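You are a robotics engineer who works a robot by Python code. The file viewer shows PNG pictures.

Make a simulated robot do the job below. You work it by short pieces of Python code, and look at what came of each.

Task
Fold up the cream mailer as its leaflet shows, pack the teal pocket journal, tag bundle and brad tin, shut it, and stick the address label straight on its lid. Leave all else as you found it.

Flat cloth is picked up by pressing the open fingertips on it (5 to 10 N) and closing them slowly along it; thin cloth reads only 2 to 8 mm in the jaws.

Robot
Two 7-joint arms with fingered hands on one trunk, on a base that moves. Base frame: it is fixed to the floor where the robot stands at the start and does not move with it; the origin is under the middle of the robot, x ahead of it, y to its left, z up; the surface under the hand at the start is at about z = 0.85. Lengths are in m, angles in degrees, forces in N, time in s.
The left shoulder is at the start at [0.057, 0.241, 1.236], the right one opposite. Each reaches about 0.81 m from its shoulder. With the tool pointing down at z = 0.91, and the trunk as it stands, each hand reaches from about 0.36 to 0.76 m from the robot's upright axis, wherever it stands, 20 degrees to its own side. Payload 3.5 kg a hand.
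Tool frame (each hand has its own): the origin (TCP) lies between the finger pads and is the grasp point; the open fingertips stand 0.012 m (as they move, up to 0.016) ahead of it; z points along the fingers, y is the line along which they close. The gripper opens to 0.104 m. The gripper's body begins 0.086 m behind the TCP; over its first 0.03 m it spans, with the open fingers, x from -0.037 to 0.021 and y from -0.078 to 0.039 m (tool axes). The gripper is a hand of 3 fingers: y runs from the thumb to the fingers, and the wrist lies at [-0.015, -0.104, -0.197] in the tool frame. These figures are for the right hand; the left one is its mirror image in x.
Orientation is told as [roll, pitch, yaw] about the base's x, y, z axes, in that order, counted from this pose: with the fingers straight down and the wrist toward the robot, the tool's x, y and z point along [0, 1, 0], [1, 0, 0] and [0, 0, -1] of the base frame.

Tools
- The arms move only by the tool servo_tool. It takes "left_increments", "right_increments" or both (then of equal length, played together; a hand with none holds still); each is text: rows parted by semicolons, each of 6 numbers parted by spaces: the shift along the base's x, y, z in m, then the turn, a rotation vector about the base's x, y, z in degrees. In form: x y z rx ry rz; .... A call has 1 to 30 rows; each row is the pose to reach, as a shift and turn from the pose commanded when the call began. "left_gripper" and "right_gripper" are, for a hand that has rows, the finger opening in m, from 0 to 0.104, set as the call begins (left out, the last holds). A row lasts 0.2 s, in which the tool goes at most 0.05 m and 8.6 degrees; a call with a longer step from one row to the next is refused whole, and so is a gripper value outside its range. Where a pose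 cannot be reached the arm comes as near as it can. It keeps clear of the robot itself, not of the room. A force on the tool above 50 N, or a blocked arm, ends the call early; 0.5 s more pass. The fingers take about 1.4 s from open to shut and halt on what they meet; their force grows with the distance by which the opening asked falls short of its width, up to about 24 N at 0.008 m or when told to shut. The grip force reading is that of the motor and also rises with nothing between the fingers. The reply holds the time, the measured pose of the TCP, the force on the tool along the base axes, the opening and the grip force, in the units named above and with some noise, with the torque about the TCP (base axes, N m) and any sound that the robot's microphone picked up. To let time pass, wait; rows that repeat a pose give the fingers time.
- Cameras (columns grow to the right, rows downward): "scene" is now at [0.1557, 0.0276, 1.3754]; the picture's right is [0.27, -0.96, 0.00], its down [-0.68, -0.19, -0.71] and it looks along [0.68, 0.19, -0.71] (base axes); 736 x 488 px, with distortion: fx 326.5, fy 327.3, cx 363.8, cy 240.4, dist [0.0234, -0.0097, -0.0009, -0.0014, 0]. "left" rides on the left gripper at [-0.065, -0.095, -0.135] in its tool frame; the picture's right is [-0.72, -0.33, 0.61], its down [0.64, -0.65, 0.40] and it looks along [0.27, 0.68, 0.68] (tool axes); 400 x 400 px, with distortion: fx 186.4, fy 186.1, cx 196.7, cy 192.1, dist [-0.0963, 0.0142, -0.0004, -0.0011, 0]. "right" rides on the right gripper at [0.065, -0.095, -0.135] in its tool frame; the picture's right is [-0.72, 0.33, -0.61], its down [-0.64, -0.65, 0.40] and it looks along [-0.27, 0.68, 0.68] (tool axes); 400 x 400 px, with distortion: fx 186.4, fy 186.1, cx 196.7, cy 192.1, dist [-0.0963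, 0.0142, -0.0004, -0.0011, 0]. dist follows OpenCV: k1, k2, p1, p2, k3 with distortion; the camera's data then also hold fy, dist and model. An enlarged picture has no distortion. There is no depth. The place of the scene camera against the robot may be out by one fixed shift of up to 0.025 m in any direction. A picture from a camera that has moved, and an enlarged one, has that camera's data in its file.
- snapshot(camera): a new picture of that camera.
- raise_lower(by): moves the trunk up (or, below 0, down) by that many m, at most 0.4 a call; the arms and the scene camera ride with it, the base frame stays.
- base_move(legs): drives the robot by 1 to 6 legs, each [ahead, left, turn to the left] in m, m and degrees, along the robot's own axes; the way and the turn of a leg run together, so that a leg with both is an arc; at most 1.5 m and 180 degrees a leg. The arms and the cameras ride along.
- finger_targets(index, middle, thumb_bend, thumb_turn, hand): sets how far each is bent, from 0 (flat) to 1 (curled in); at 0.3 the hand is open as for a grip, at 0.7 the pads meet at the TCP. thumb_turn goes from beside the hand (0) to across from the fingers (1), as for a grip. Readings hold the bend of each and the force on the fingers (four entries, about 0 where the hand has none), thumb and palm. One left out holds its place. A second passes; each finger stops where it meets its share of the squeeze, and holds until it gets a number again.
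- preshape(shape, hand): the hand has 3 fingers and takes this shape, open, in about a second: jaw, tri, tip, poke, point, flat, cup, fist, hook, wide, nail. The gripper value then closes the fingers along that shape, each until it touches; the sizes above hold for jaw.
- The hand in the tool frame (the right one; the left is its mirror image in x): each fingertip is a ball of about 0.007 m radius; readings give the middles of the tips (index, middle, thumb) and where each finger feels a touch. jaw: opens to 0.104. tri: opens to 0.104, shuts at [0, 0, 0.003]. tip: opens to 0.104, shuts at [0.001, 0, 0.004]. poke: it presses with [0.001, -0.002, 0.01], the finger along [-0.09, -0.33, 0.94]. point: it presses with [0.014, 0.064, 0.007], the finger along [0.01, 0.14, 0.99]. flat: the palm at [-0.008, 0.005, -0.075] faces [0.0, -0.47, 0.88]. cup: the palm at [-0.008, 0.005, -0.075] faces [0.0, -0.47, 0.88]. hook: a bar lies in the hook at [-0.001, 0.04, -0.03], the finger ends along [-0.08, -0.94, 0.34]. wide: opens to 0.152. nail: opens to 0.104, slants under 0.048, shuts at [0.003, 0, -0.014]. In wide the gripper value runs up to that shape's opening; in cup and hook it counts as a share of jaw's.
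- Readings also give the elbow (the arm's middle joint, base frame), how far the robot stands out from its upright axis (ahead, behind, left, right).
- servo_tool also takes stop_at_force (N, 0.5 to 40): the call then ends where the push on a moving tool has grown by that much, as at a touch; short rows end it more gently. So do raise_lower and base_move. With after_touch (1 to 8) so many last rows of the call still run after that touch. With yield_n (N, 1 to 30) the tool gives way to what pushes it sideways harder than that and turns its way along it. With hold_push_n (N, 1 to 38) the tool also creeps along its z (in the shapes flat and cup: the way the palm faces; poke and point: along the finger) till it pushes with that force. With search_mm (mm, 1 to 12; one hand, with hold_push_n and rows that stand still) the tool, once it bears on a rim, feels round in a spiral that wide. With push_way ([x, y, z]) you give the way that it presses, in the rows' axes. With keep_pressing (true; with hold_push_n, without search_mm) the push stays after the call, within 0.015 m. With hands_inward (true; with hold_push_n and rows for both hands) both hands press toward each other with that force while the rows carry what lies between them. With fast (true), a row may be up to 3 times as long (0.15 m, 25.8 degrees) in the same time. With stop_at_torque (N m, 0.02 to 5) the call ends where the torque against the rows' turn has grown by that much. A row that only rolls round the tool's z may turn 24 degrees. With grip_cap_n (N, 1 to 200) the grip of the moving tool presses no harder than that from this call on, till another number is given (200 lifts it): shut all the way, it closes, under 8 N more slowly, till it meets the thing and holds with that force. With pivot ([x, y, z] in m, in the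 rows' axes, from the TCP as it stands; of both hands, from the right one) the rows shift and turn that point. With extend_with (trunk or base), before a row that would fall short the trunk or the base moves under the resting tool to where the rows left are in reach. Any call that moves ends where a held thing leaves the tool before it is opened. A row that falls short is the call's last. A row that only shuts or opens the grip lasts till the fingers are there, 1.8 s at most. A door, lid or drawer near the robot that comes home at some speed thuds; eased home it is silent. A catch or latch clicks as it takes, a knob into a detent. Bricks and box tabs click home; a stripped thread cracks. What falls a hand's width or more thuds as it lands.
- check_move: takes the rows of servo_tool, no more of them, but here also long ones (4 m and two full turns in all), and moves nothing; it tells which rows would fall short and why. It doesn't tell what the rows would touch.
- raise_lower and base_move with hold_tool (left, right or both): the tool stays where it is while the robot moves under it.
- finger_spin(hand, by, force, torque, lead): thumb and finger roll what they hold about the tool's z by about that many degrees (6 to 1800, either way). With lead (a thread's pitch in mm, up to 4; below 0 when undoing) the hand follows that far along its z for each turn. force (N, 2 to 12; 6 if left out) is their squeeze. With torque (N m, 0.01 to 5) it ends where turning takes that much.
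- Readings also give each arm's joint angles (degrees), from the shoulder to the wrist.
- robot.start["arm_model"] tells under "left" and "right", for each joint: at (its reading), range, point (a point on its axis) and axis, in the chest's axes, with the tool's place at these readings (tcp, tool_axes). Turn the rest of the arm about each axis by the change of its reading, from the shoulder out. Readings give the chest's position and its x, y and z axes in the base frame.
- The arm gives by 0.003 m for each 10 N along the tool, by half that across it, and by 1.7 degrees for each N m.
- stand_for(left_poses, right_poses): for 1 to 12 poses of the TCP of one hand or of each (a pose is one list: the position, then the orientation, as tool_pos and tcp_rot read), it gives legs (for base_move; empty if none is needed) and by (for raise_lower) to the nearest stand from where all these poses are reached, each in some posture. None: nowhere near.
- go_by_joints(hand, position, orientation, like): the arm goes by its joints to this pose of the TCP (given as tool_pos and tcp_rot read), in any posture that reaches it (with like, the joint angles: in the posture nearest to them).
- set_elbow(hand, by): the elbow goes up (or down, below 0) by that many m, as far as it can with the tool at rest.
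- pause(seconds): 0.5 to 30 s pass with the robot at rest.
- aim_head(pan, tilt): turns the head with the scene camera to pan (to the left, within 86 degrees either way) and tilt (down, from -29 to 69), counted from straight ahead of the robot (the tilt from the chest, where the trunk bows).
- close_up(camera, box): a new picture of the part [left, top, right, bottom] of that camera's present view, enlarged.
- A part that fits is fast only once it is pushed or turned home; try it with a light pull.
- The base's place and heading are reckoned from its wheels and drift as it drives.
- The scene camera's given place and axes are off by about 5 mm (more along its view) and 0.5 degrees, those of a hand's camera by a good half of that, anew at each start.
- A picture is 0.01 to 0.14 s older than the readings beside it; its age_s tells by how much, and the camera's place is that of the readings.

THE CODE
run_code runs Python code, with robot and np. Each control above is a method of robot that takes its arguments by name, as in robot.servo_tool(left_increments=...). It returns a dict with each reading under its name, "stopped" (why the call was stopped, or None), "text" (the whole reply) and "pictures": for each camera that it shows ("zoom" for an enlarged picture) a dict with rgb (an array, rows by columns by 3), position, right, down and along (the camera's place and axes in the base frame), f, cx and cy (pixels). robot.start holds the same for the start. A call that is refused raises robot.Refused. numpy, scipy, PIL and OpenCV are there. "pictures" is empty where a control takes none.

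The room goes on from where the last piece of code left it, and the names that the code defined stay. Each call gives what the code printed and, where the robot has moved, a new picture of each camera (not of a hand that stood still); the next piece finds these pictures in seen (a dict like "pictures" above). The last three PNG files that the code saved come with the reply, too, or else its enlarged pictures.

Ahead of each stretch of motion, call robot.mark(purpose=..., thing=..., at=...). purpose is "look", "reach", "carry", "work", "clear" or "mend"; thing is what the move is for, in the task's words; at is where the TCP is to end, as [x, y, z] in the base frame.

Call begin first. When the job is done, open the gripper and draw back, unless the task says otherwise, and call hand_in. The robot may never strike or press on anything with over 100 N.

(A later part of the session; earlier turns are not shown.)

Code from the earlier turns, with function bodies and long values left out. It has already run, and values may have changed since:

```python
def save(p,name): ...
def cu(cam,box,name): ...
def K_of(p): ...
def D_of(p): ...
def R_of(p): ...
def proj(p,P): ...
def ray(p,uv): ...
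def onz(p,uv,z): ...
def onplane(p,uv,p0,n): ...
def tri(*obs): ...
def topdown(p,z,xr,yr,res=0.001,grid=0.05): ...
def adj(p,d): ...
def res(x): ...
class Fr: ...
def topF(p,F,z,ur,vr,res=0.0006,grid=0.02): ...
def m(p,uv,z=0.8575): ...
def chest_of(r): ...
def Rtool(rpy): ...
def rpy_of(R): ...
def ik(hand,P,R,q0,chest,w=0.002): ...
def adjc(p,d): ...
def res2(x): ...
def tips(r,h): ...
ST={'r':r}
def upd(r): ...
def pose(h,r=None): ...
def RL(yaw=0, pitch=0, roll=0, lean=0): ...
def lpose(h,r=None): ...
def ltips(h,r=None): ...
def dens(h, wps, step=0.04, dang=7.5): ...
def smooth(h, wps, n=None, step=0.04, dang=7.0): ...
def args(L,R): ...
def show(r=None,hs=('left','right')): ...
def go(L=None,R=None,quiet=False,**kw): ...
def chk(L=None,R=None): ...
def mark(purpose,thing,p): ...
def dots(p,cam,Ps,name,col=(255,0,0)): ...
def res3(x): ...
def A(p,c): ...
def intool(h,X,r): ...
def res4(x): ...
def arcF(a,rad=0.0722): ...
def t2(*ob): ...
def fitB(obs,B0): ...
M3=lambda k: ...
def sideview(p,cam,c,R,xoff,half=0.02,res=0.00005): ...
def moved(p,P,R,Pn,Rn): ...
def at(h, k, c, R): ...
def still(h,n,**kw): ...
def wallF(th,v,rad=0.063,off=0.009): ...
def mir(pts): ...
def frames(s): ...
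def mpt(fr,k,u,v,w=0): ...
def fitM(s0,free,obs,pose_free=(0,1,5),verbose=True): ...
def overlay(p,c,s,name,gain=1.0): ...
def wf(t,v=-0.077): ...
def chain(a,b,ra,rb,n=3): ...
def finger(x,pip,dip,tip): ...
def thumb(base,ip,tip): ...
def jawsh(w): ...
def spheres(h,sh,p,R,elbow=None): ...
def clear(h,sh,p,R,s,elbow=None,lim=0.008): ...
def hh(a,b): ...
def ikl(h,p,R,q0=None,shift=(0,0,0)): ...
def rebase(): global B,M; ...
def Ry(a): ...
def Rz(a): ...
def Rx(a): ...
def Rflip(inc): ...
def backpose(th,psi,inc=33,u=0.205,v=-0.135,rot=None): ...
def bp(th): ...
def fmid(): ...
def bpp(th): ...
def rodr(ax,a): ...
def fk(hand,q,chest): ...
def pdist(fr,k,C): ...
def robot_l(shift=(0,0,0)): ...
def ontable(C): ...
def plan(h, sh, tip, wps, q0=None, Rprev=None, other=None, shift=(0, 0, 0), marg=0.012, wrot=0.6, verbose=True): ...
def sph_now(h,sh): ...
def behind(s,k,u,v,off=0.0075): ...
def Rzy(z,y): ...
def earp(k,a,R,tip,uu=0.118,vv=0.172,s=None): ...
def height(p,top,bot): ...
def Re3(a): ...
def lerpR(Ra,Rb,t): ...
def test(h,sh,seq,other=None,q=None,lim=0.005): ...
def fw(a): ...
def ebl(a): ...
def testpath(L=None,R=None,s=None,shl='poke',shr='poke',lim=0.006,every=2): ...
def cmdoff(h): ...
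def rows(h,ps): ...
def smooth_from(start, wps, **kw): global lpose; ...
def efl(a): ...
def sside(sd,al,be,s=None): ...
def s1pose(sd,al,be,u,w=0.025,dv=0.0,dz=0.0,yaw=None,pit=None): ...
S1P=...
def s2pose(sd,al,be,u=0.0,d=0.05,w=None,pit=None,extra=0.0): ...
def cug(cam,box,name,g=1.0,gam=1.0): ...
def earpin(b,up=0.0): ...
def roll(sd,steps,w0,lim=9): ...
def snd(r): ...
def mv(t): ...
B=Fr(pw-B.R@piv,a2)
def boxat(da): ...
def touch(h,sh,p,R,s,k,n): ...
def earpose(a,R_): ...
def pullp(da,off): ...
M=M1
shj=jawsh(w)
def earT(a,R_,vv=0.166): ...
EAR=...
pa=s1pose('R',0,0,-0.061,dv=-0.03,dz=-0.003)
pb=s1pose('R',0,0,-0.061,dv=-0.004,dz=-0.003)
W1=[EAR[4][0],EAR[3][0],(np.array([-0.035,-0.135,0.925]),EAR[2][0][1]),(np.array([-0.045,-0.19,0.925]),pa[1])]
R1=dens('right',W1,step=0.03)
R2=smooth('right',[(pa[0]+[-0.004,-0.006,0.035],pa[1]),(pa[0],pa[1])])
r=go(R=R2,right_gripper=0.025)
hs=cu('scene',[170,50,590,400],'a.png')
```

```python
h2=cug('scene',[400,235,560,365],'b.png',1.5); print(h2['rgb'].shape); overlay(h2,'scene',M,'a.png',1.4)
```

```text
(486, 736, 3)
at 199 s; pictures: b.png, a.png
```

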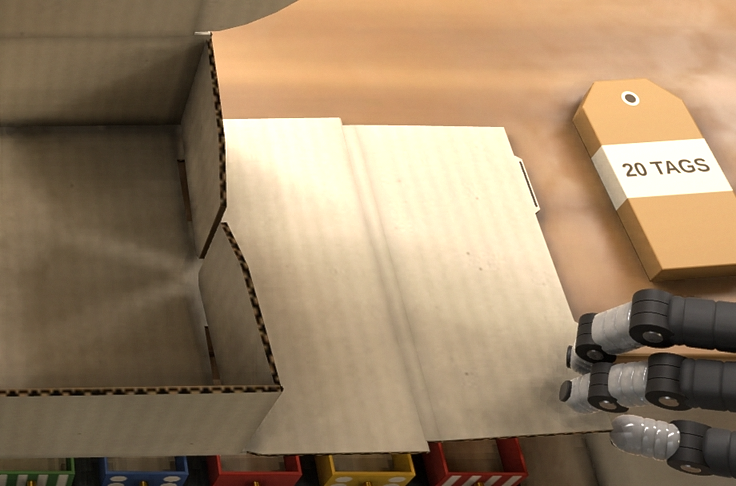

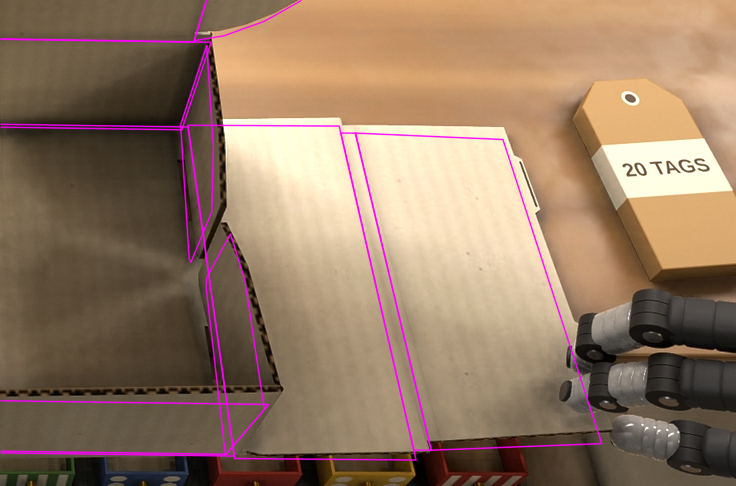

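```python
o2={'Rib':(504,127),('sideR',0.08,-0.1935):(341,118),('sideR',-0.08,-0.1935):(428,452),'Rif':(611,430),'fR':(279,390),'bR3':(204,258),'eR2':(226,224)}
o1={'lTL':(227,165),'lTR':(472,169),'Rd1':(533,195),'Ld1':(166,189),'nL':(336,406),'nR':(359,406),'fL':(222,405)}
for pf_ in ((0,1,5),(0,1,2,5)):
    Mx=fitM(M,['back','lid','front','eBR','eFR','sideR'],[(h2,'scene',o2),(hs,'scene',o1)],pose_free=pf_)
M1=fitM(M,['front','eBR','eFR'],[(h2,'scene',o2)])
hr=robot.snapshot(camera='right')['pictures']['right']; h3=cug('right',[110,90,260,240],'b.png',1.3); overlay(h3,'right',M1,'a.png',1.3)
```

```text
pose [-0.0016 -0.0024  0.852   0.      0.      1.2473] {'back': 89.9, 'lid': 0.2, 'front': 87.8, 'eBR': 90.4, 'eFR': 92.3, 'sideR': 2.4} res [ 0.  0. -1.  1. -3. -1.  0. -1. -1.  2. -0.  0.  0.  5.  2.  3.  1. -1. -2. -2.  3.  3.  4. -2.  4. -3.  6. -1.]
pose [-0.0024 -0.0012  0.8575  0.      0.      1.1625] {'back': 92.3, 'lid': -2.3, 'front': 86.9, 'eBR': 89.9, 'eFR': 92.6, 'sideR': 1.0} res [ 0.  0. -1. -1. -2. -1.  0.  1. -0.  2. -0.  0.  0.  1. -1.  1.  2. -3. -0. -4. -1.  1.  2. -3.  3. -3.  3. -1.]
pose [-0.0003 -0.0039  0.852   0.      0.      1.2405] {'front': 87.4, 'eBR': 91.1, 'eFR': 93.4} res [-0.  2.  0.  1. -1. -2. -1. -0.  3. -0.  0. -0.  0.  3.]
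at 199 s; pictures: b.png, a.png
```

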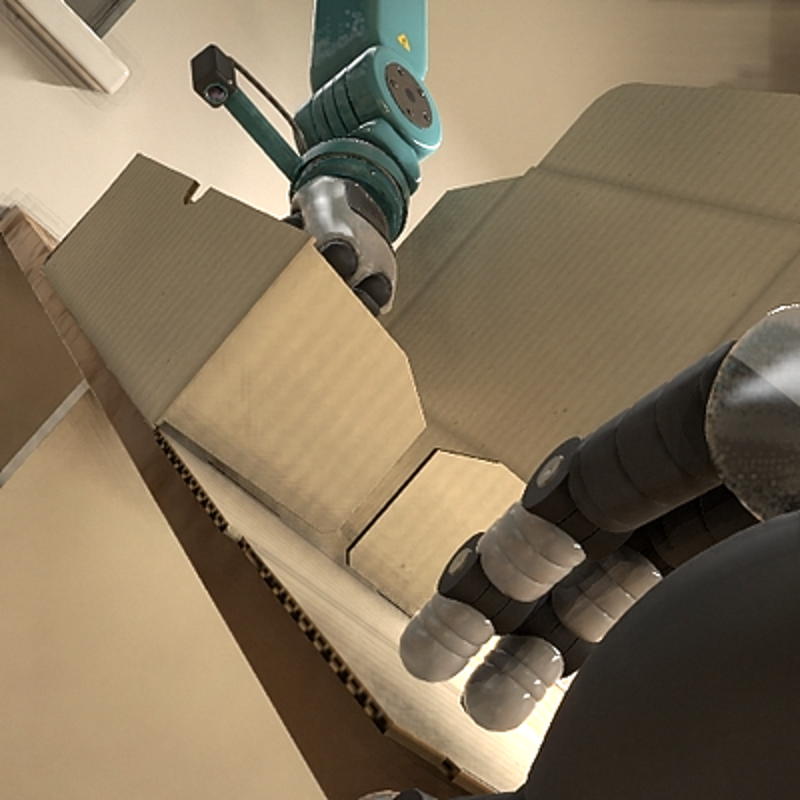

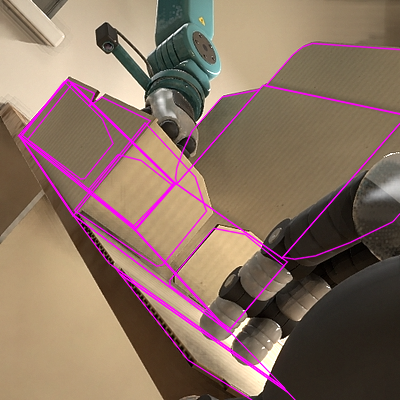

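```python
M=M1; M['pose'][1]=-0.003; M['back']=90; M['lid']=0; rebase()
pb=s1pose('R',0,0,-0.061,dv=-0.002,dz=-0.003)
mark('reach','cream mailer',pb[0]); r=go(R=dens('right',[(pb[0],pb[1],2)]))
ps=[s1pose('R',al,be,u) for al,be,u in S1P[:9]+[(88,19,-0.01),(90,32,-0.01),(90,44,-0.01),(90,54,-0.01),(90,64,-0.01)]]
mark('work','cream mailer',ps[-1][0])
r=go(R=dens('right',ps[:6]))
hs=cu('scene',[170,50,590,400],'a.png'); overlay(hs,'scene',sside('R',48,16),'a.png',1.4)
```

```text
t 199.4 stopped None []
  right [-0.056  -0.2498  0.8565] rpy [ -0.1 -45.   68.2] F [ 0.3 -0.7 -0.4] w 0.0251 ff [0.1, 0.0, 0.0, 0.0, 0.2, 0.0] q [ -10.   48.   -5.   91.  137.  -63. -107.]
t 201.2 stopped None []
  right [-0.0175 -0.1909  0.9706] rpy [ -0.3 -27.   84.5] F [ 0.  -1.   0.2] w 0.0236 ff [0.0, 0.1, 0.0, 0.0, 1.2, 0.1] q [ 22.  60. -24. 110. 118. -62. -69.]
at 201 s; pictures: scene, right, a.png
```

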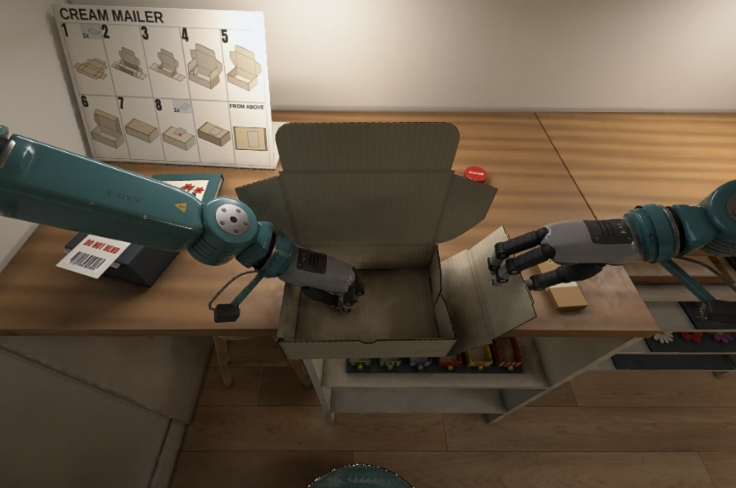

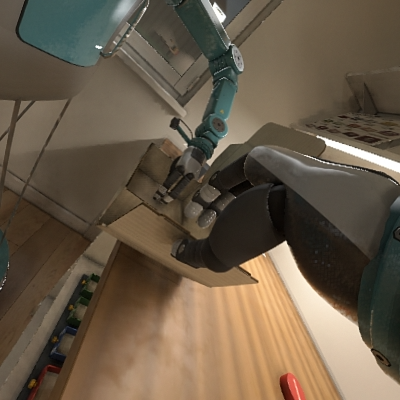

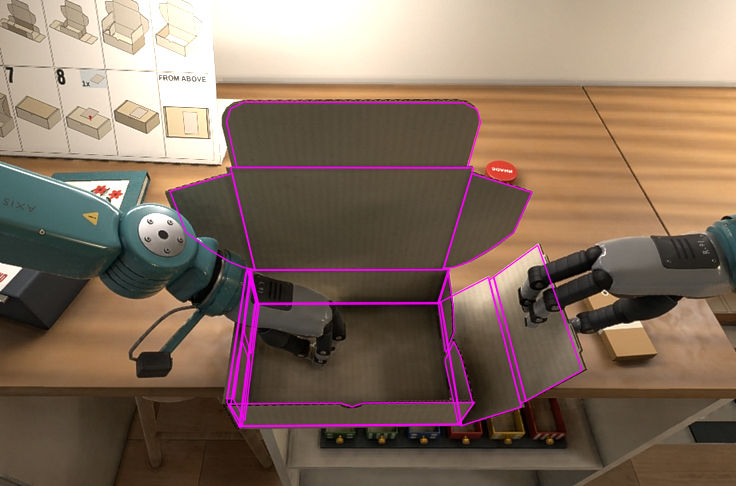

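```python
r=go(R=dens('right',ps[6:])); show(r,['left'])
hs=cu('scene',[170,50,590,400],'a.png'); overlay(hs,'scene',sside('R',90,64),'a.png',1.4)
sR=sside('R',57,25)
back=[s1pose('R',88,40,-0.01),s1pose('R',75,30,-0.01),s1pose('R',57,24,-0.01,dv=-0.003)]
up=(back[-1][0]+[0,-0.004,0.042],back[-1][1])
p2=s2pose('R',57,25,w=0.056,extra=0.006)[0]
print(back[-1][0],up[0],p2[0])
test('right',jawsh(0.025),[(back[-1],sR),(up,sR)])
mid=(np.array([p2[0][0],p2[0][1]-0.002,up[0][2]-0.004]),p2[1])
test('right',jawsh(0.056),[(x,sR) for x in smooth_from(up,[mid,p2],step=0.025)])
S2=[(60,27),(70,32),(80,40),(87,52),(90,66),(90,80),(90,92)]
test('right',jawsh(0.056),[(s2pose('R',a,b,w=0.056)[0],sside('R',a,b)) for a,b in S2],other=sph_now('left',jawsh(0)))
```

```text
t 203.3 stopped None []
  right [-0.0094 -0.0483  0.9708] rpy [-0.1 -8.1 84.8] F [-0.5 -0.3  4. ] w 0.0232 ff [0.0, 0.0, 0.1, 0.0, 2.5, 0.1] q [ 50.  38. -51. 116.  79. -68. -25.]
t 203.3 stopped None []
  left [-0.0014  0.0413  0.8636] rpy [  0.3 -11.2 -88.8] F [ 0.1  4.4 14.1] w 0.0 ff [0.0, 0.0, 0.0, 0.1, 0.0, 0.0] q [  96.   29. -131.  101.  -22.   10.   94.]
[-0.0085 -0.166   0.9856] [-0.0085 -0.17    1.0276] [-0.0025 -0.2165  0.9516]
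[-0.008 -0.166  0.986] [ 28  53 -23 112 106 -68 -56] 0 {'inR': (4, 17)} hand  obst (154, (17, 1))
[-0.008 -0.17   1.028] [ 32  54 -21 114 109 -71 -51] 0 {} hand  obst (180, (17, 1))
[-0.006 -0.191  1.025] [ 29  53 -17 109 114 -75 -58] 0 {} hand  obst (150, (17, 1))
[-0.004 -0.21   1.015] [ 27  52 -15 102 119 -80 -67] 0 {} hand  obst (129, (17, 1))
[-0.003 -0.217  0.995] [ 26  52 -15  99 119 -80 -71] 0 {} hand  obst (109, (17, 1))
[-0.003 -0.217  0.973] [ 24  51 -16  97 118 -80 -74] 0 {'inR': (3, 11)} hand  obst (92, (17, 1))
[-0.003 -0.217  0.959] [ 24  50 -17  96 118 -80 -76] 0 {'inR': (5, 11)} hand  obst (82, (16, 1))
[-0.003 -0.217  0.952] [ 23  50 -17  95 117 -79 -78] 0 {} hand  obst (77, (16, 1))
[-0.003 -0.203  0.956] [ 24  49 -18  97 116 -78 -75] 0 {'inR': (0, 11)} hand (179, (11, 7)) obst (89, (15, 1))
[-0.003 -0.176  0.963] [ 25  47 -20 101 113 -76 -71] 0 {'inR': (0, 11)} hand (155, (11, 6)) obst (112, (15, 1))
[-0.003 -0.147  0.963] [ 27  45 -23 103 109 -73 -67] 0 {'inR': (0, 11)} hand (126, (11, 6)) obst (135, (15, 1))
[-0.003 -0.122  0.956] [ 28  43 -26 105 106 -70 -64] 0 {'inR': (0, 11)} hand (100, (11, 6)) obst (143, (23, 1))
[-0.003 -0.108  0.945] [ 29  41 -29 105 103 -68 -63] 0 {'inR': (0, 11)} hand (84, (11, 7)) obst (139, (23, 1))
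[-0.003 -0.102  0.934] [ 30  41 -32 104 101 -67 -63] 0 {'sideR': (3, 17), 'inR': (0, 11)} hand (75, (11, 7)) obst (133, (23, 1))
[-0.003 -0.099  0.924] [ 30  41 -34 104 100 -66 -62] 0 {'sideR': (1, 17), 'inR': (0, 11)} hand (70, (11, 8)) obst (130, (23, 1))
at 203 s; pictures: scene, right, a.png
```

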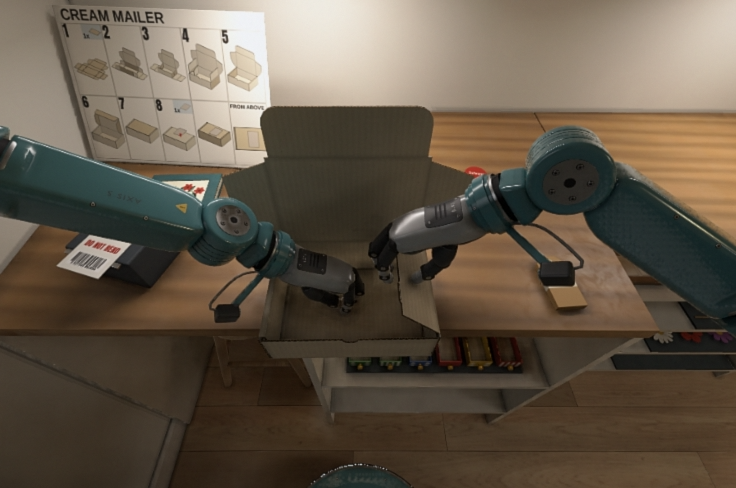

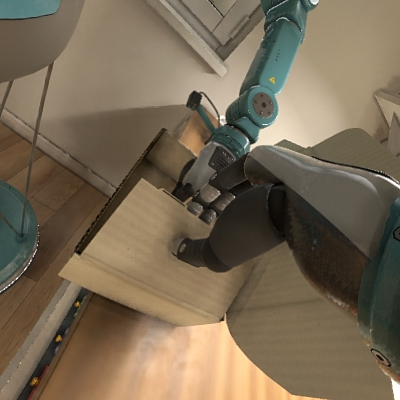

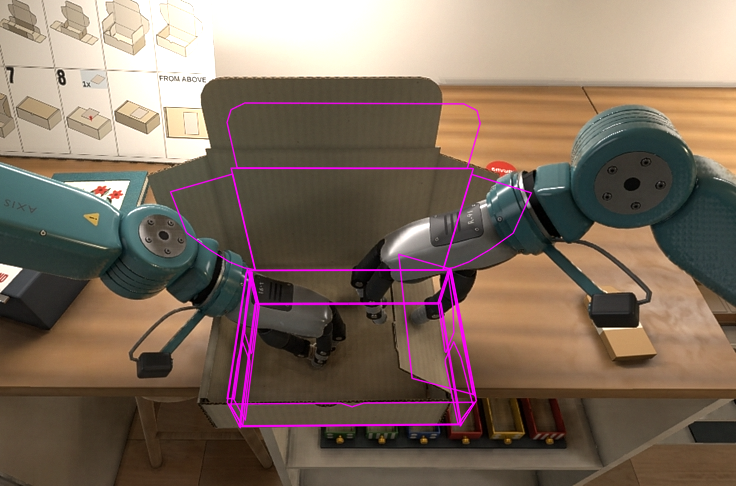

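```python
hs=cug('scene',[170,50,590,400],'a.png',1.4); h2=cug('scene',[340,200,500,370],'b.png',1.8); h3=cug('left',[90,20,340,270],'c.png',1.4)
```

```text
at 203 s; pictures: a.png, b.png, c.png
```

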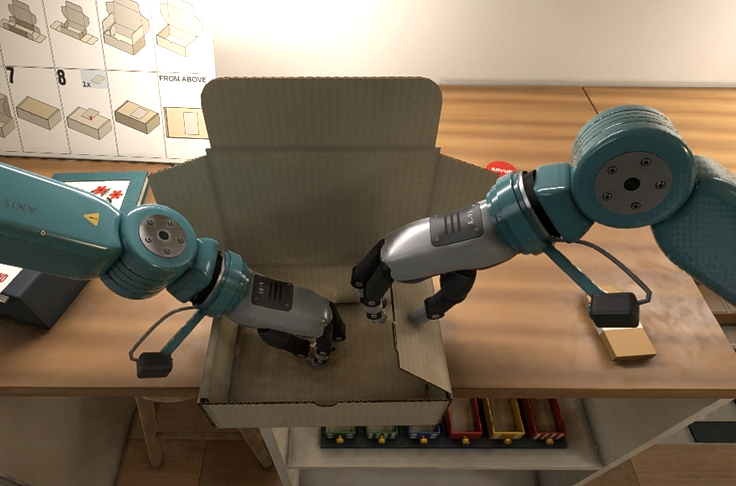

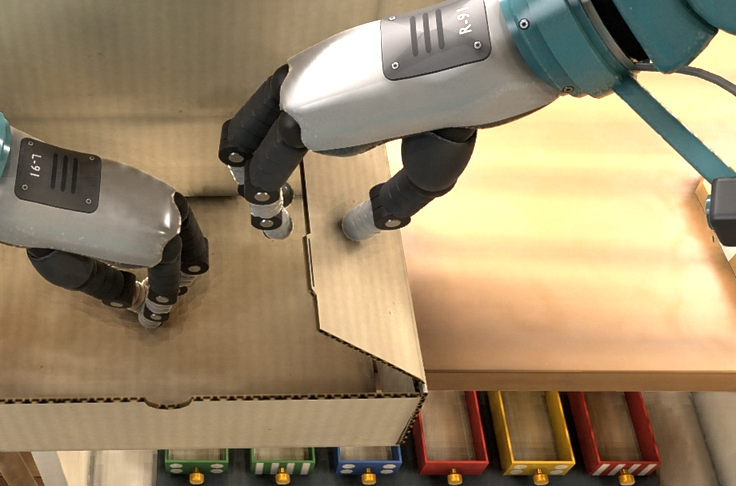

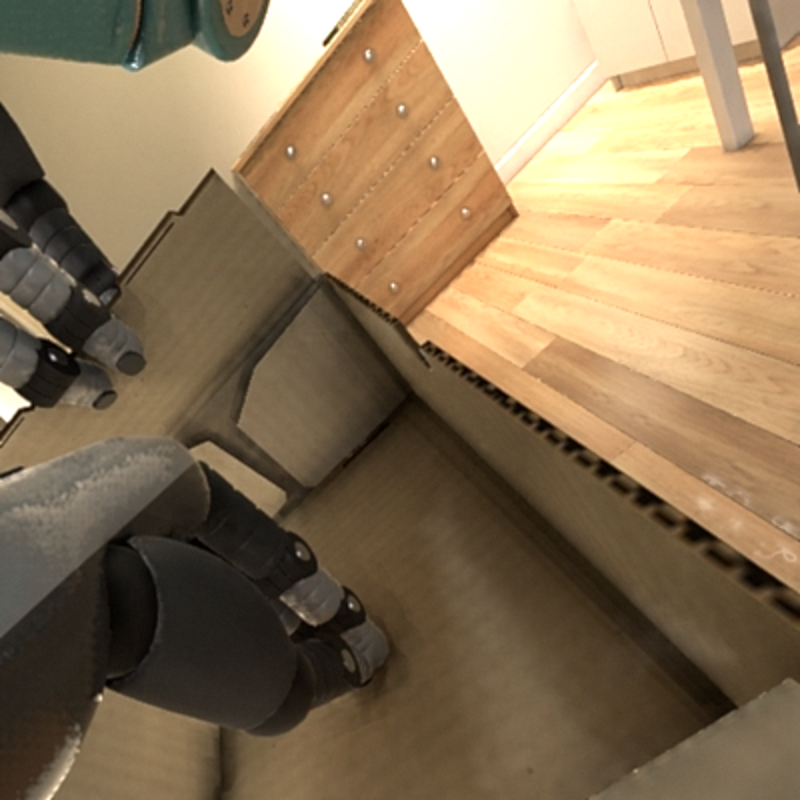

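```python
Mx=sside('R',90,50); 
o1={'lTL':(207,150),'lTR':(439,149),'Ld1':(149,173),'nL':(313,403),'nR':(339,403),'fL':(199,403),'fR':(447,400),'tL':(222,77),'tR':(421,77)}
o2={'Rif':(320,331),'Rsf':(427,386),'fR':(421,394),'nL':(145,401),'nR':(192,401)}
M1=fitM(Mx,['back','lid','tuck','front','sideR','inR'],[(hs,'scene',o1),(h2,'scene',o2)])
overlay(hs,'scene',M1,'a.png',1.4)
r=ST['r']; print(clear('right',jawsh(0.025),*lpose('right'),M1,B.l(r['right_elbow']),0.03)); print(clear('left',jawsh(0),*lpose('left'),M1,B.l(r['left_elbow']),0.03))
print(r['right_wrist_force'],r['right_ft_torque'])
```

```text
pose [0.002  0.0255 0.852  0.     0.     0.6264] {'back': 93.2, 'lid': -15.6, 'tuck': -3.7, 'front': 85.9, 'sideR': 87.9, 'inR': 27.1} res [ 1. -0. -1. -0. -0.  4.  2. -0. -1. -0.  4.  2.  1.  1. -1. -0.  0. -0. -0. -2.  1.  2. -3.  2.  0. -0.  0. -1.]
{'inR': (0, 17)}
{'base': (0, 17), 'table': (2, 17)}
[-0.3, -0.5, 4.0] [-0.03, -0.03, 0.0]
at 203 s; pictures: a.png
```

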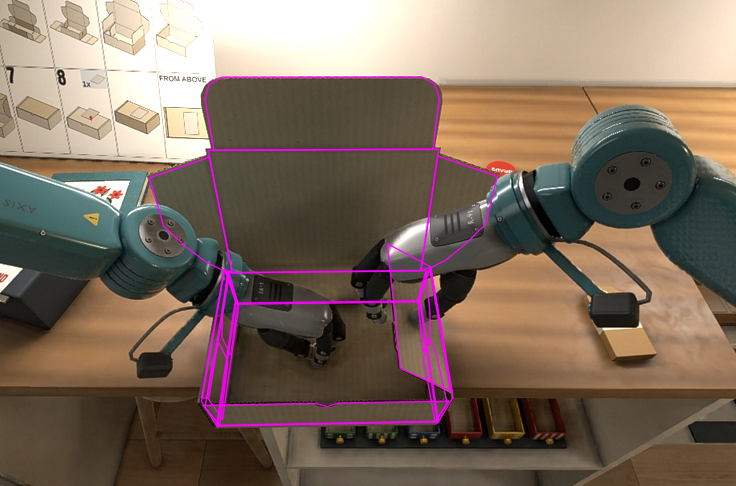

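```python
h3=cug('right',[140,230,330,400],'b.png',1.5); overlay(h3,'right',M1,'a.png',1.5); h4=cug('scene',[370,215,450,295],'c.png',2.2)
```

```text
at 203 s; pictures: b.png, a.png, c.png
```

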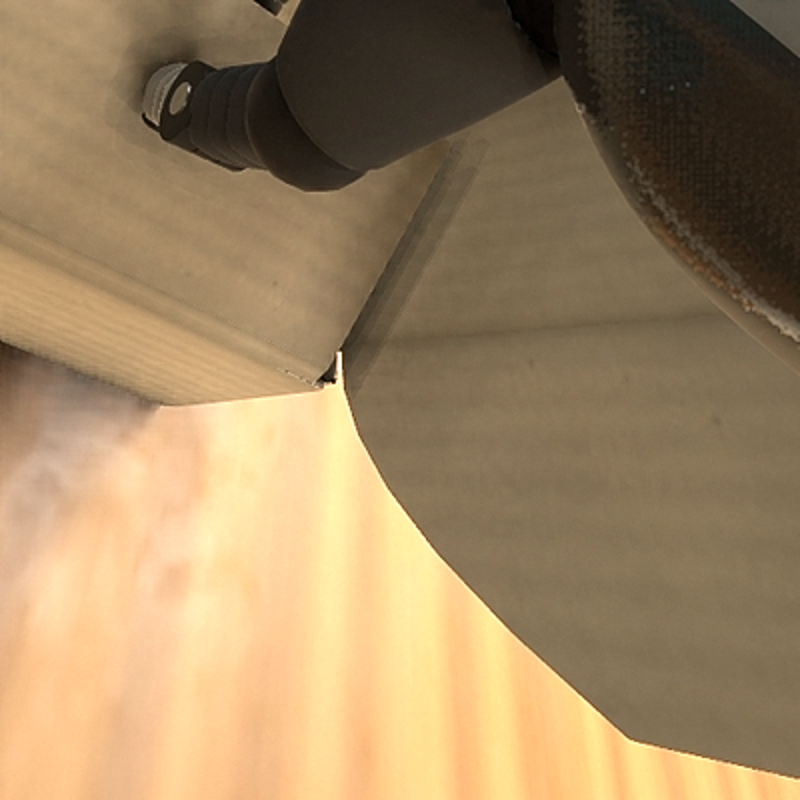

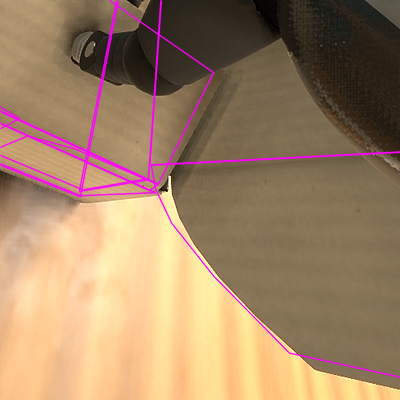

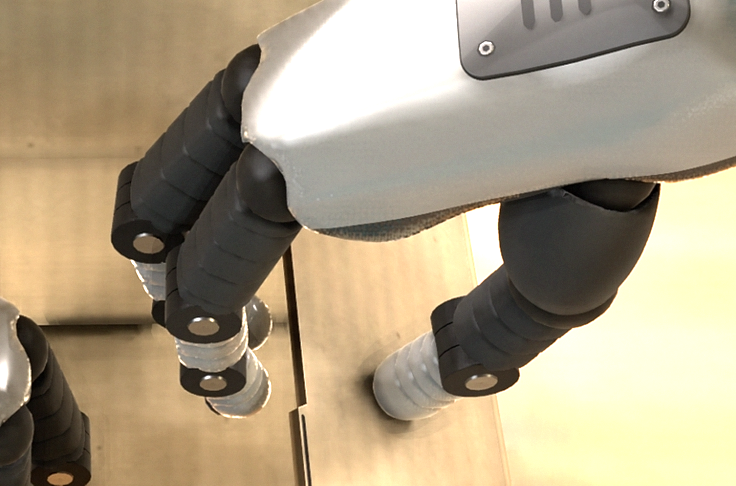

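```python
M=M1; M['sideR']=90; rebase()
be0=M['spineR']+M['inR']; print(be0)
Rk,tk=frames(sside('R',90,be0))['inR']; print('tips in panel frame',(ltips('right')-tk)@Rk)
def thp(be,d,pit,w=0.025,u=-0.008,yaw=88):
    R=RL(yaw,pit,0); c=behind(sside('R',90,be),'inR',u,-(0.2005+d)); return c-R@np.array([0,-(w/2+0.0075),0.003]),R
seq=[(thp(56,0.046,-15,yaw=85),56),(thp(58,0.046,-27,yaw=86),58),(thp(60,0.044,-39),60),(thp(62,0.034,-40),62),(thp(64,0.022,-36),64),(s2pose('R',90,70,u=-0.008,d=0.056,w=0.025,pit=-24)[0],70)]
M['sideR']=90
test('right',jawsh(0.025),[(p,sside('R',90,b)) for p,b in seq],other=sph_now('left',jawsh(0)),lim=0.012)
for p,b in seq:
    Rk,tk=frames(sside('R',90,b))['inR']; print(b,(np.array([p[0]+p[1]@np.array(t) for t in ([0.006,0.02,0.003],[0,-0.02,0.003])])-tk)@Rk)
```

```text
52.112254390628124
tips in panel frame [[-0.0162 -0.2755  0.0072]
 [ 0.0007 -0.2744  0.0069]
 [-0.0144 -0.242  -0.013 ]]
[-0.006 -0.065  0.971] [ 48  40 -51 114  85 -61 -32] 0 {'inR': (0, 17)} hand (34, (5, 18)) obst (188, (28, 1))
[-0.007 -0.066  0.973] [ 38  40 -42 112  95 -57 -47] 0 {'inR': (0, 17)} hand (38, (5, 18)) obst (167, (27, 1))
[-0.008 -0.069  0.974] [ 27  33 -28 106 104 -63 -62] 0 {'inR': (0, 17)} hand (44, (11, 18)) obst (133, (26, 1))
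[-0.008 -0.077  0.969] [ 24  31 -24 105 104 -66 -65] 0 {'inR': (0, 17)} hand (50, (11, 18)) obst (124, (26, 1))
[-0.007 -0.086  0.961] [ 25  33 -25 106 102 -67 -62] 0 {'inR': (0, 17)} hand (55, (11, 6)) obst (129, (26, 1))
[-0.011 -0.086  0.952] [ 34  37 -35 108  94 -67 -53] 0 {'spineR': (9, 17), 'inR': (-2, 17)} hand (51, (11, 6)) obst (153, (27, 1))
56 [[-0.0106 -0.2846  0.0037]
 [-0.008  -0.2465 -0.0095]]
58 [[-0.0115 -0.2866 -0.0058]
 [-0.008  -0.2465 -0.0095]]
60 [[-0.0129 -0.2842 -0.0157]
 [-0.008  -0.2445 -0.0095]]
62 [[-0.0129 -0.2738 -0.0177]
 [-0.008  -0.2345 -0.0095]]
64 [[-0.0129 -0.2621 -0.0164]
 [-0.008  -0.2225 -0.0095]]
70 [[-0.0165 -0.2565 -0.01  ]
 [-0.0105 -0.2166 -0.0072]]
at 203 s; pictures: none, as the robot has not moved
```

```python
mark('work','cream mailer',seq[-1][0][0])
r=go(R=dens('right',[p for p,b in seq],dang=6.5)); show(r,['left'])
hs=cu('scene',[170,50,590,400],'a.png'); overlay(hs,'scene',sside('R',90,70),'a.png',1.4)
```

```text
t 205.8 stopped None []
  right [-0.012  -0.0855  0.956 ] rpy [  0.2 -23.9  90. ] F [0.4 0.4 5.8] w 0.0234 ff [0.1, 0.1, 0.1, 0.0, 5.6, 0.0] q [ 38.  41. -42. 108.  98. -61. -53.]
t 205.8 stopped None []
  left [-0.0033  0.0158  0.8636] rpy [  0.3 -11.2 -89.5] F [ 0.3  3.8 13.9] w 0.0 ff [0.0, 0.0, 0.0, 0.1, 0.0, 0.0] q [  96.   29. -131.  101.  -22.   10.   94.]
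at 206 s; pictures: scene, right, a.png
```

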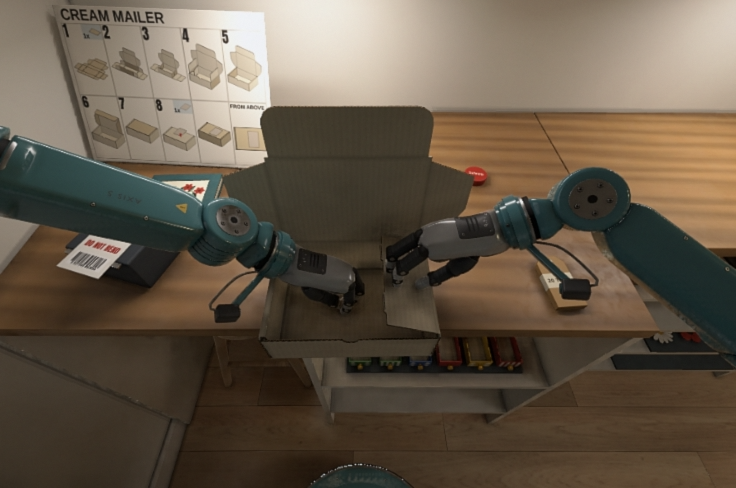

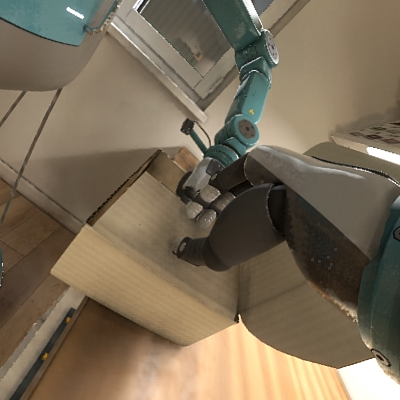

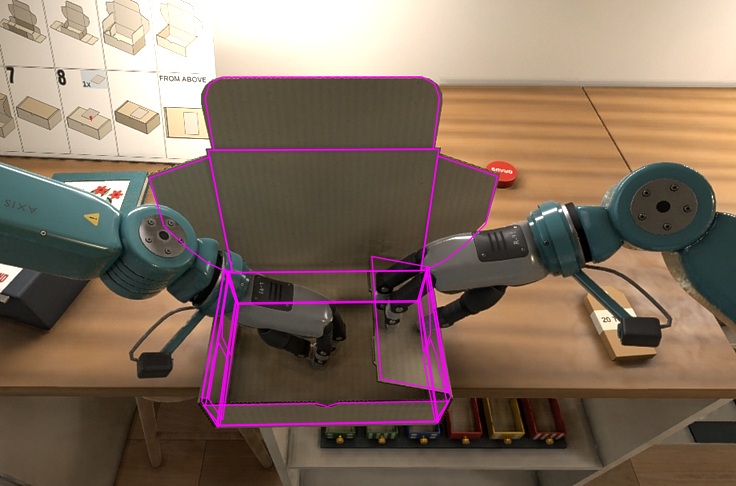

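```python
r=go(R=dens('right',[s2pose('R',90,79,u=-0.004,d=0.046,w=0.025,pit=-10)[0]]))
r=go(R=dens('right',[s2pose('R',90,82,w=0.056,d=0.046,pit=-11)[0],s2pose('R',90,86,w=0.056,pit=-17)[0],s2pose('R',90,92,w=0.056,pit=-23)[0]]),right_gripper=0.056)
print([round(s2pose('R',90,b)[1],4) for b in (91,100,112,122,132,141,150,158,165,173,180)])
hs=cu('scene',[170,50,590,400],'a.png'); overlay(hs,'scene',sside('R',90,92),'a.png',1.4); print(ltips('right')); cug('left',[90,20,340,270],'c.png',1.5)
```

```text
t 206.7 stopped None []
  right [-0.0062 -0.0927  0.9462] rpy [ -0.1 -10.3  89.8] F [0.4 1.  1.8] w 0.0263 ff [2.4, 0.0, 0.0, 0.0, 0.0, 0.1] q [ 47.  40. -49. 110.  87. -68. -40.]
t 207.8 stopped None []
  right [-0.0019 -0.1005  0.9254] rpy [  0.1 -22.9  90.1] F [-1.  -0.5  2.4] w 0.0587 ff [0.9, 1.1, 0.0, 0.0, 0.0, 0.0] q [ 38.  42. -44. 104. 100. -61. -59.]
[np.float64(0.055), np.float64(0.0543), np.float64(0.0517), np.float64(0.0483), np.float64(0.0439), np.float64(0.0388), np.float64(0.033), np.float64(0.0272), np.float64(0.0218), np.float64(0.0151), np.float64(0.0091)]
[[-0.0067 -0.0663  0.9358]
 [ 0.0084 -0.0629  0.9371]
 [-0.0017 -0.1335  0.9086]]
at 208 s; pictures: scene, right, a.png, c.png
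```

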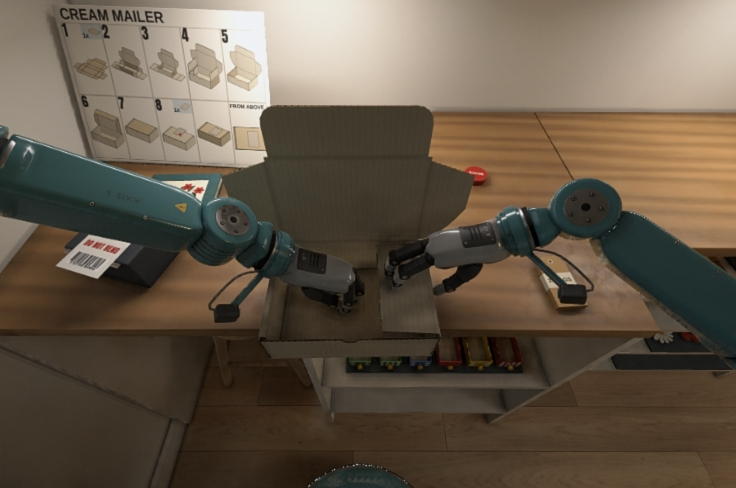

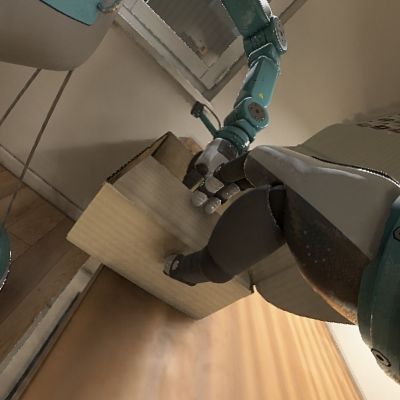

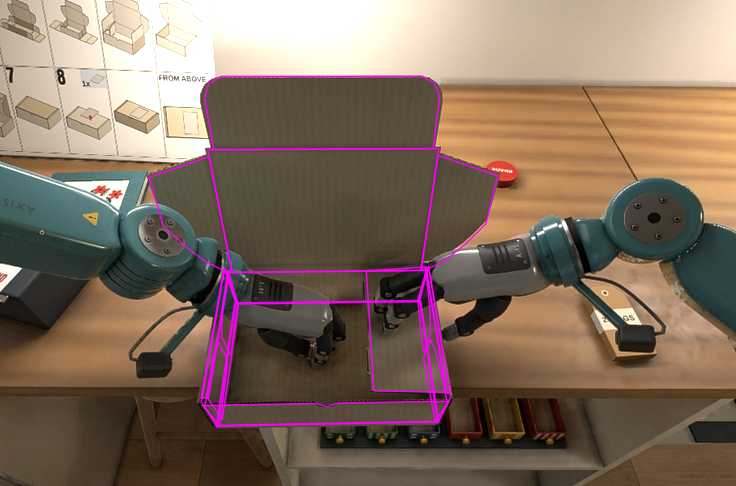

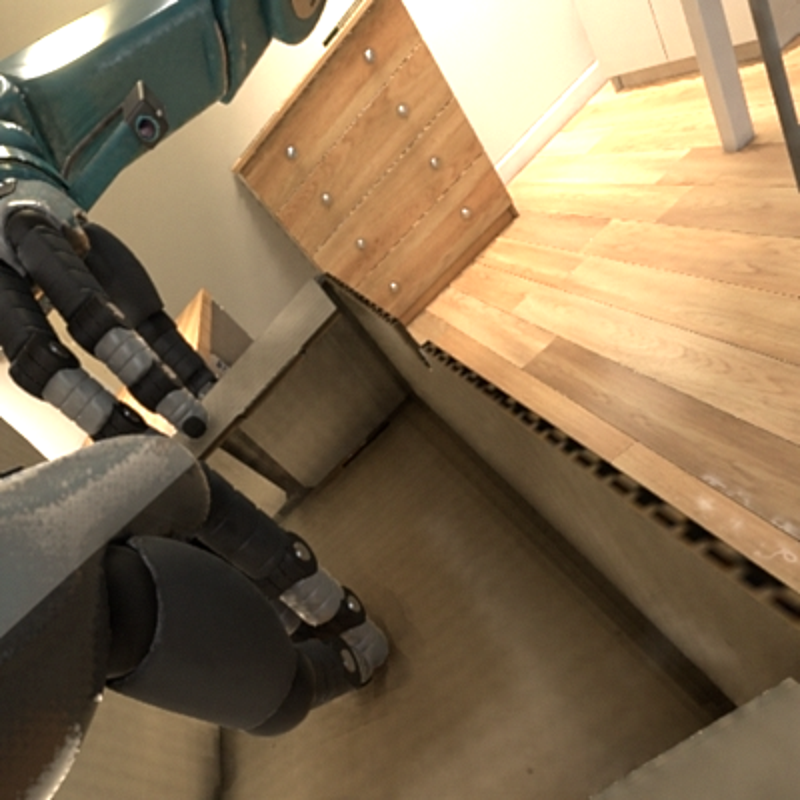

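```python
wn=roll('R',[(100,112),(122,132),(141,150)],None,lim=7); print(wn)
hs=cu('scene',[170,50,590,400],'a.png'); overlay(hs,'scene',sside('R',90,150),'a.png',1.4); print(ltips('right')); cug('left',[110,70,270,230],'c.png',1.8)
```

```text
t 208.7 stopped None []
  right [-0.0018 -0.0996  0.9119] rpy [  0.  -16.9  89.5] F [0.3 1.3 2. ] w 0.056 ff [0.1, 2.1, 0.0, 0.0, 0.0, 0.0] q [ 40.  41. -48. 104.  93. -62. -53.]
t 209.6 stopped None []
  right [-0.0025 -0.1006  0.8973] rpy [  0.  -11.   90.3] F [1.  0.7 1.8] w 0.0511 ff [0.5, 1.8, 0.1, 0.0, 0.1, 0.0] q [ 43.  40. -51. 104.  87. -64. -50.]
t 210.5 stopped None []
  right [-0.0024 -0.1064  0.8875] rpy [-0.2 -7.2 89.9] F [1.  1.4 2.1] w 0.0428 ff [1.0, 1.0, 0.0, 0.0, 0.0, 0.0] q [ 44.  39. -53. 105.  84. -65. -46.]
0.032980334856409506
[[-0.0087 -0.0776  0.8872]
 [ 0.0081 -0.0765  0.8874]
 [-0.0024 -0.132   0.881 ]]
at 210 s; pictures: scene, right, a.png, c.png
```

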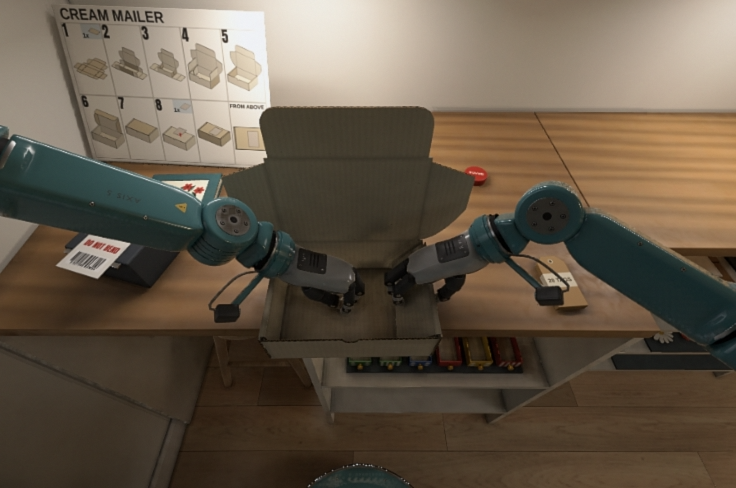

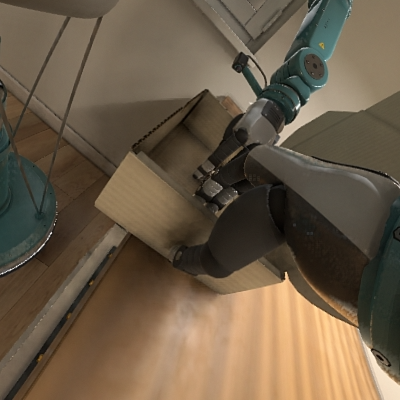

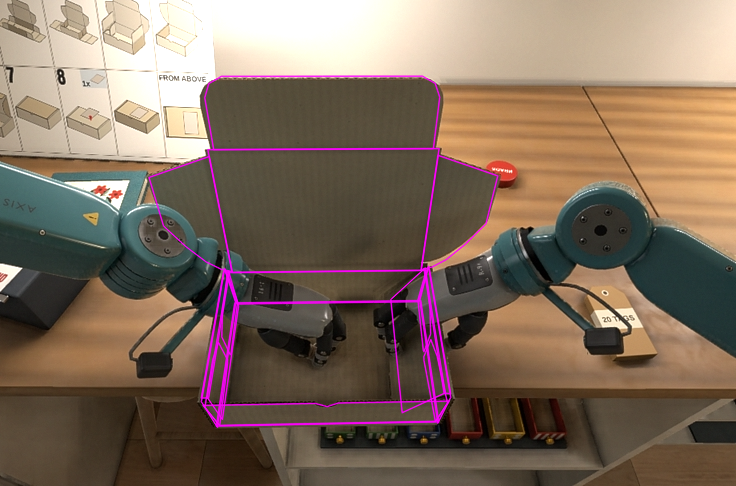

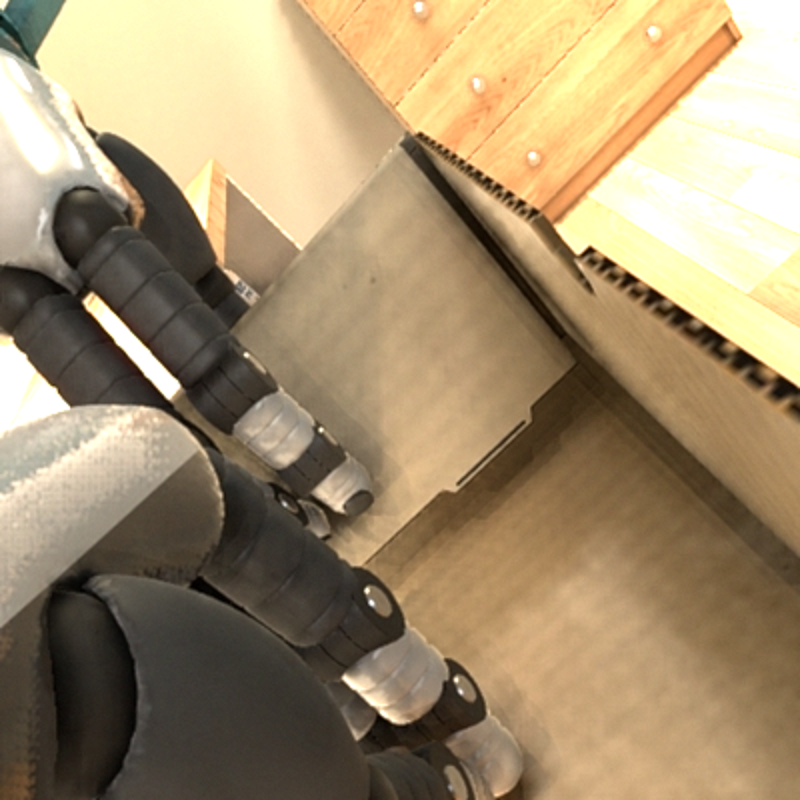

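```python
r=go(R=dens('right',[s2pose('R',90,b)[0] for b in (157,164)]),right_gripper=0.028); print(snd(r))
if not r['stopped'] and max(r['right_finger forces'])<7:
    r=go(R=dens('right',[s2pose('R',90,b)[0] for b in (171,176,179)]),right_gripper=0.014,grip_cap_n=9); print(snd(r))
print(ltips('right')); cug('left',[110,70,270,230],'c.png',1.8); cug('scene',[360,235,480,365],'b.png',2.0)
```

```text
t 211.3 stopped None []
  right [-0.0028 -0.1106  0.8817] rpy [ 0.2 -5.5 89.9] F [-0.1  1.   2.2] w 0.0393 ff [0.9, 1.3, 0.0, 0.1, 0.0, 0.0] q [ 44.  39. -53. 104.  82. -66. -46.]
[]
None
t 212.4 stopped None []
  right [-0.0036 -0.1143  0.8787] rpy [-0.  -4.5 90.2] F [-0.4  2.7  6.6] w 0.0261 ff [5.7, 3.0, 0.0, 0.0, 5.0, 0.1] q [ 44.  40. -54. 104.  82. -66. -46.]
[]
None
[[-0.0097 -0.0931  0.8767]
 [ 0.0069 -0.0931  0.8771]
 [-0.0046 -0.1278  0.8754]]
at 212 s; pictures: scene, right, c.png, b.png
```

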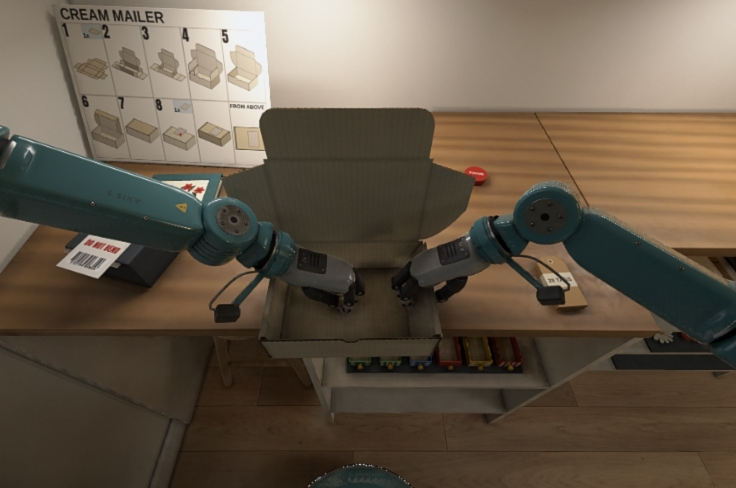

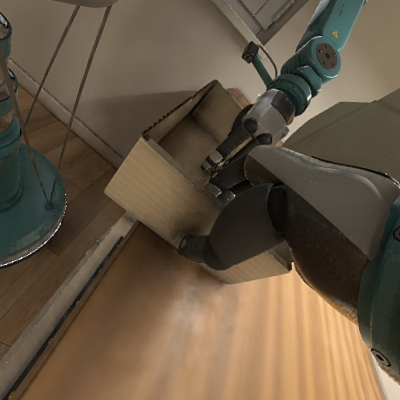

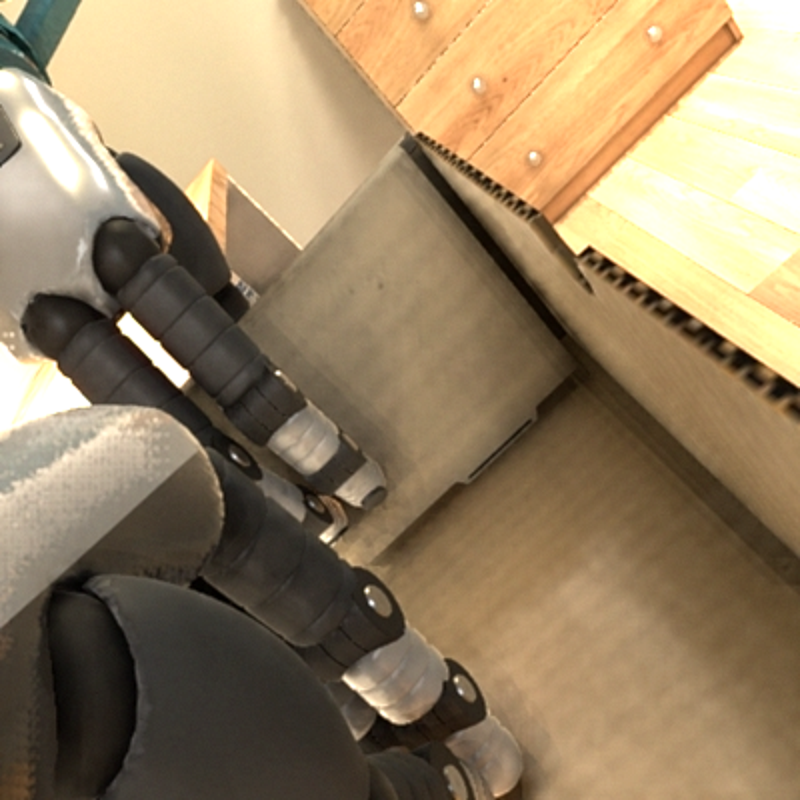

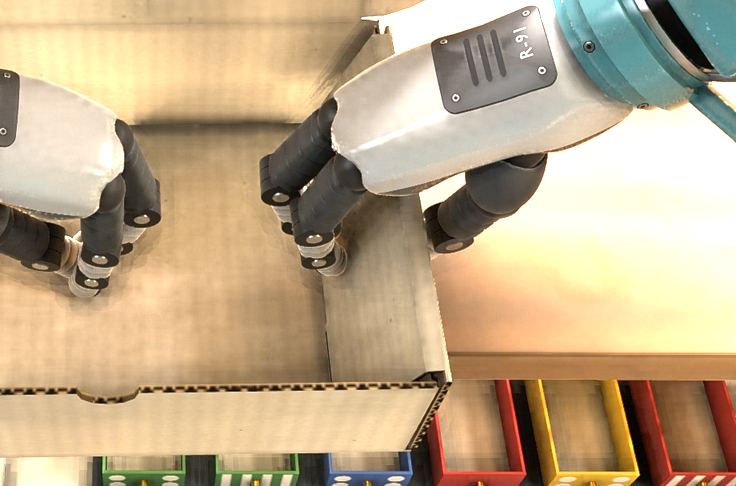

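```python
p,R_=s2pose('R',90,180)[0]; p=p+[0,0.001,0.001]
r=go(R=[(p,R_)]*5,right_gripper=0.0,grip_cap_n=16); print(snd(r))
print(ltips('right')); cug('left',[110,70,270,230],'c.png',1.8); cug('scene',[360,235,480,365],'b.png',2.0)
```

```text
t 213.4 stopped None []
  right [-0.0041 -0.1144  0.8792] rpy [-0.1 -3.9 89.7] F [0.8 5.  4. ] w 0.0244 ff [10.1, 6.2, 0.0, 0.0, 10.8, 0.0] q [ 44.  40. -54. 104.  81. -66. -45.]
[]
None
[[-0.0101 -0.094   0.8773]
 [ 0.0066 -0.0933  0.8774]
 [-0.0042 -0.1279  0.8758]]
at 213 s; pictures: scene, c.png, b.png
```

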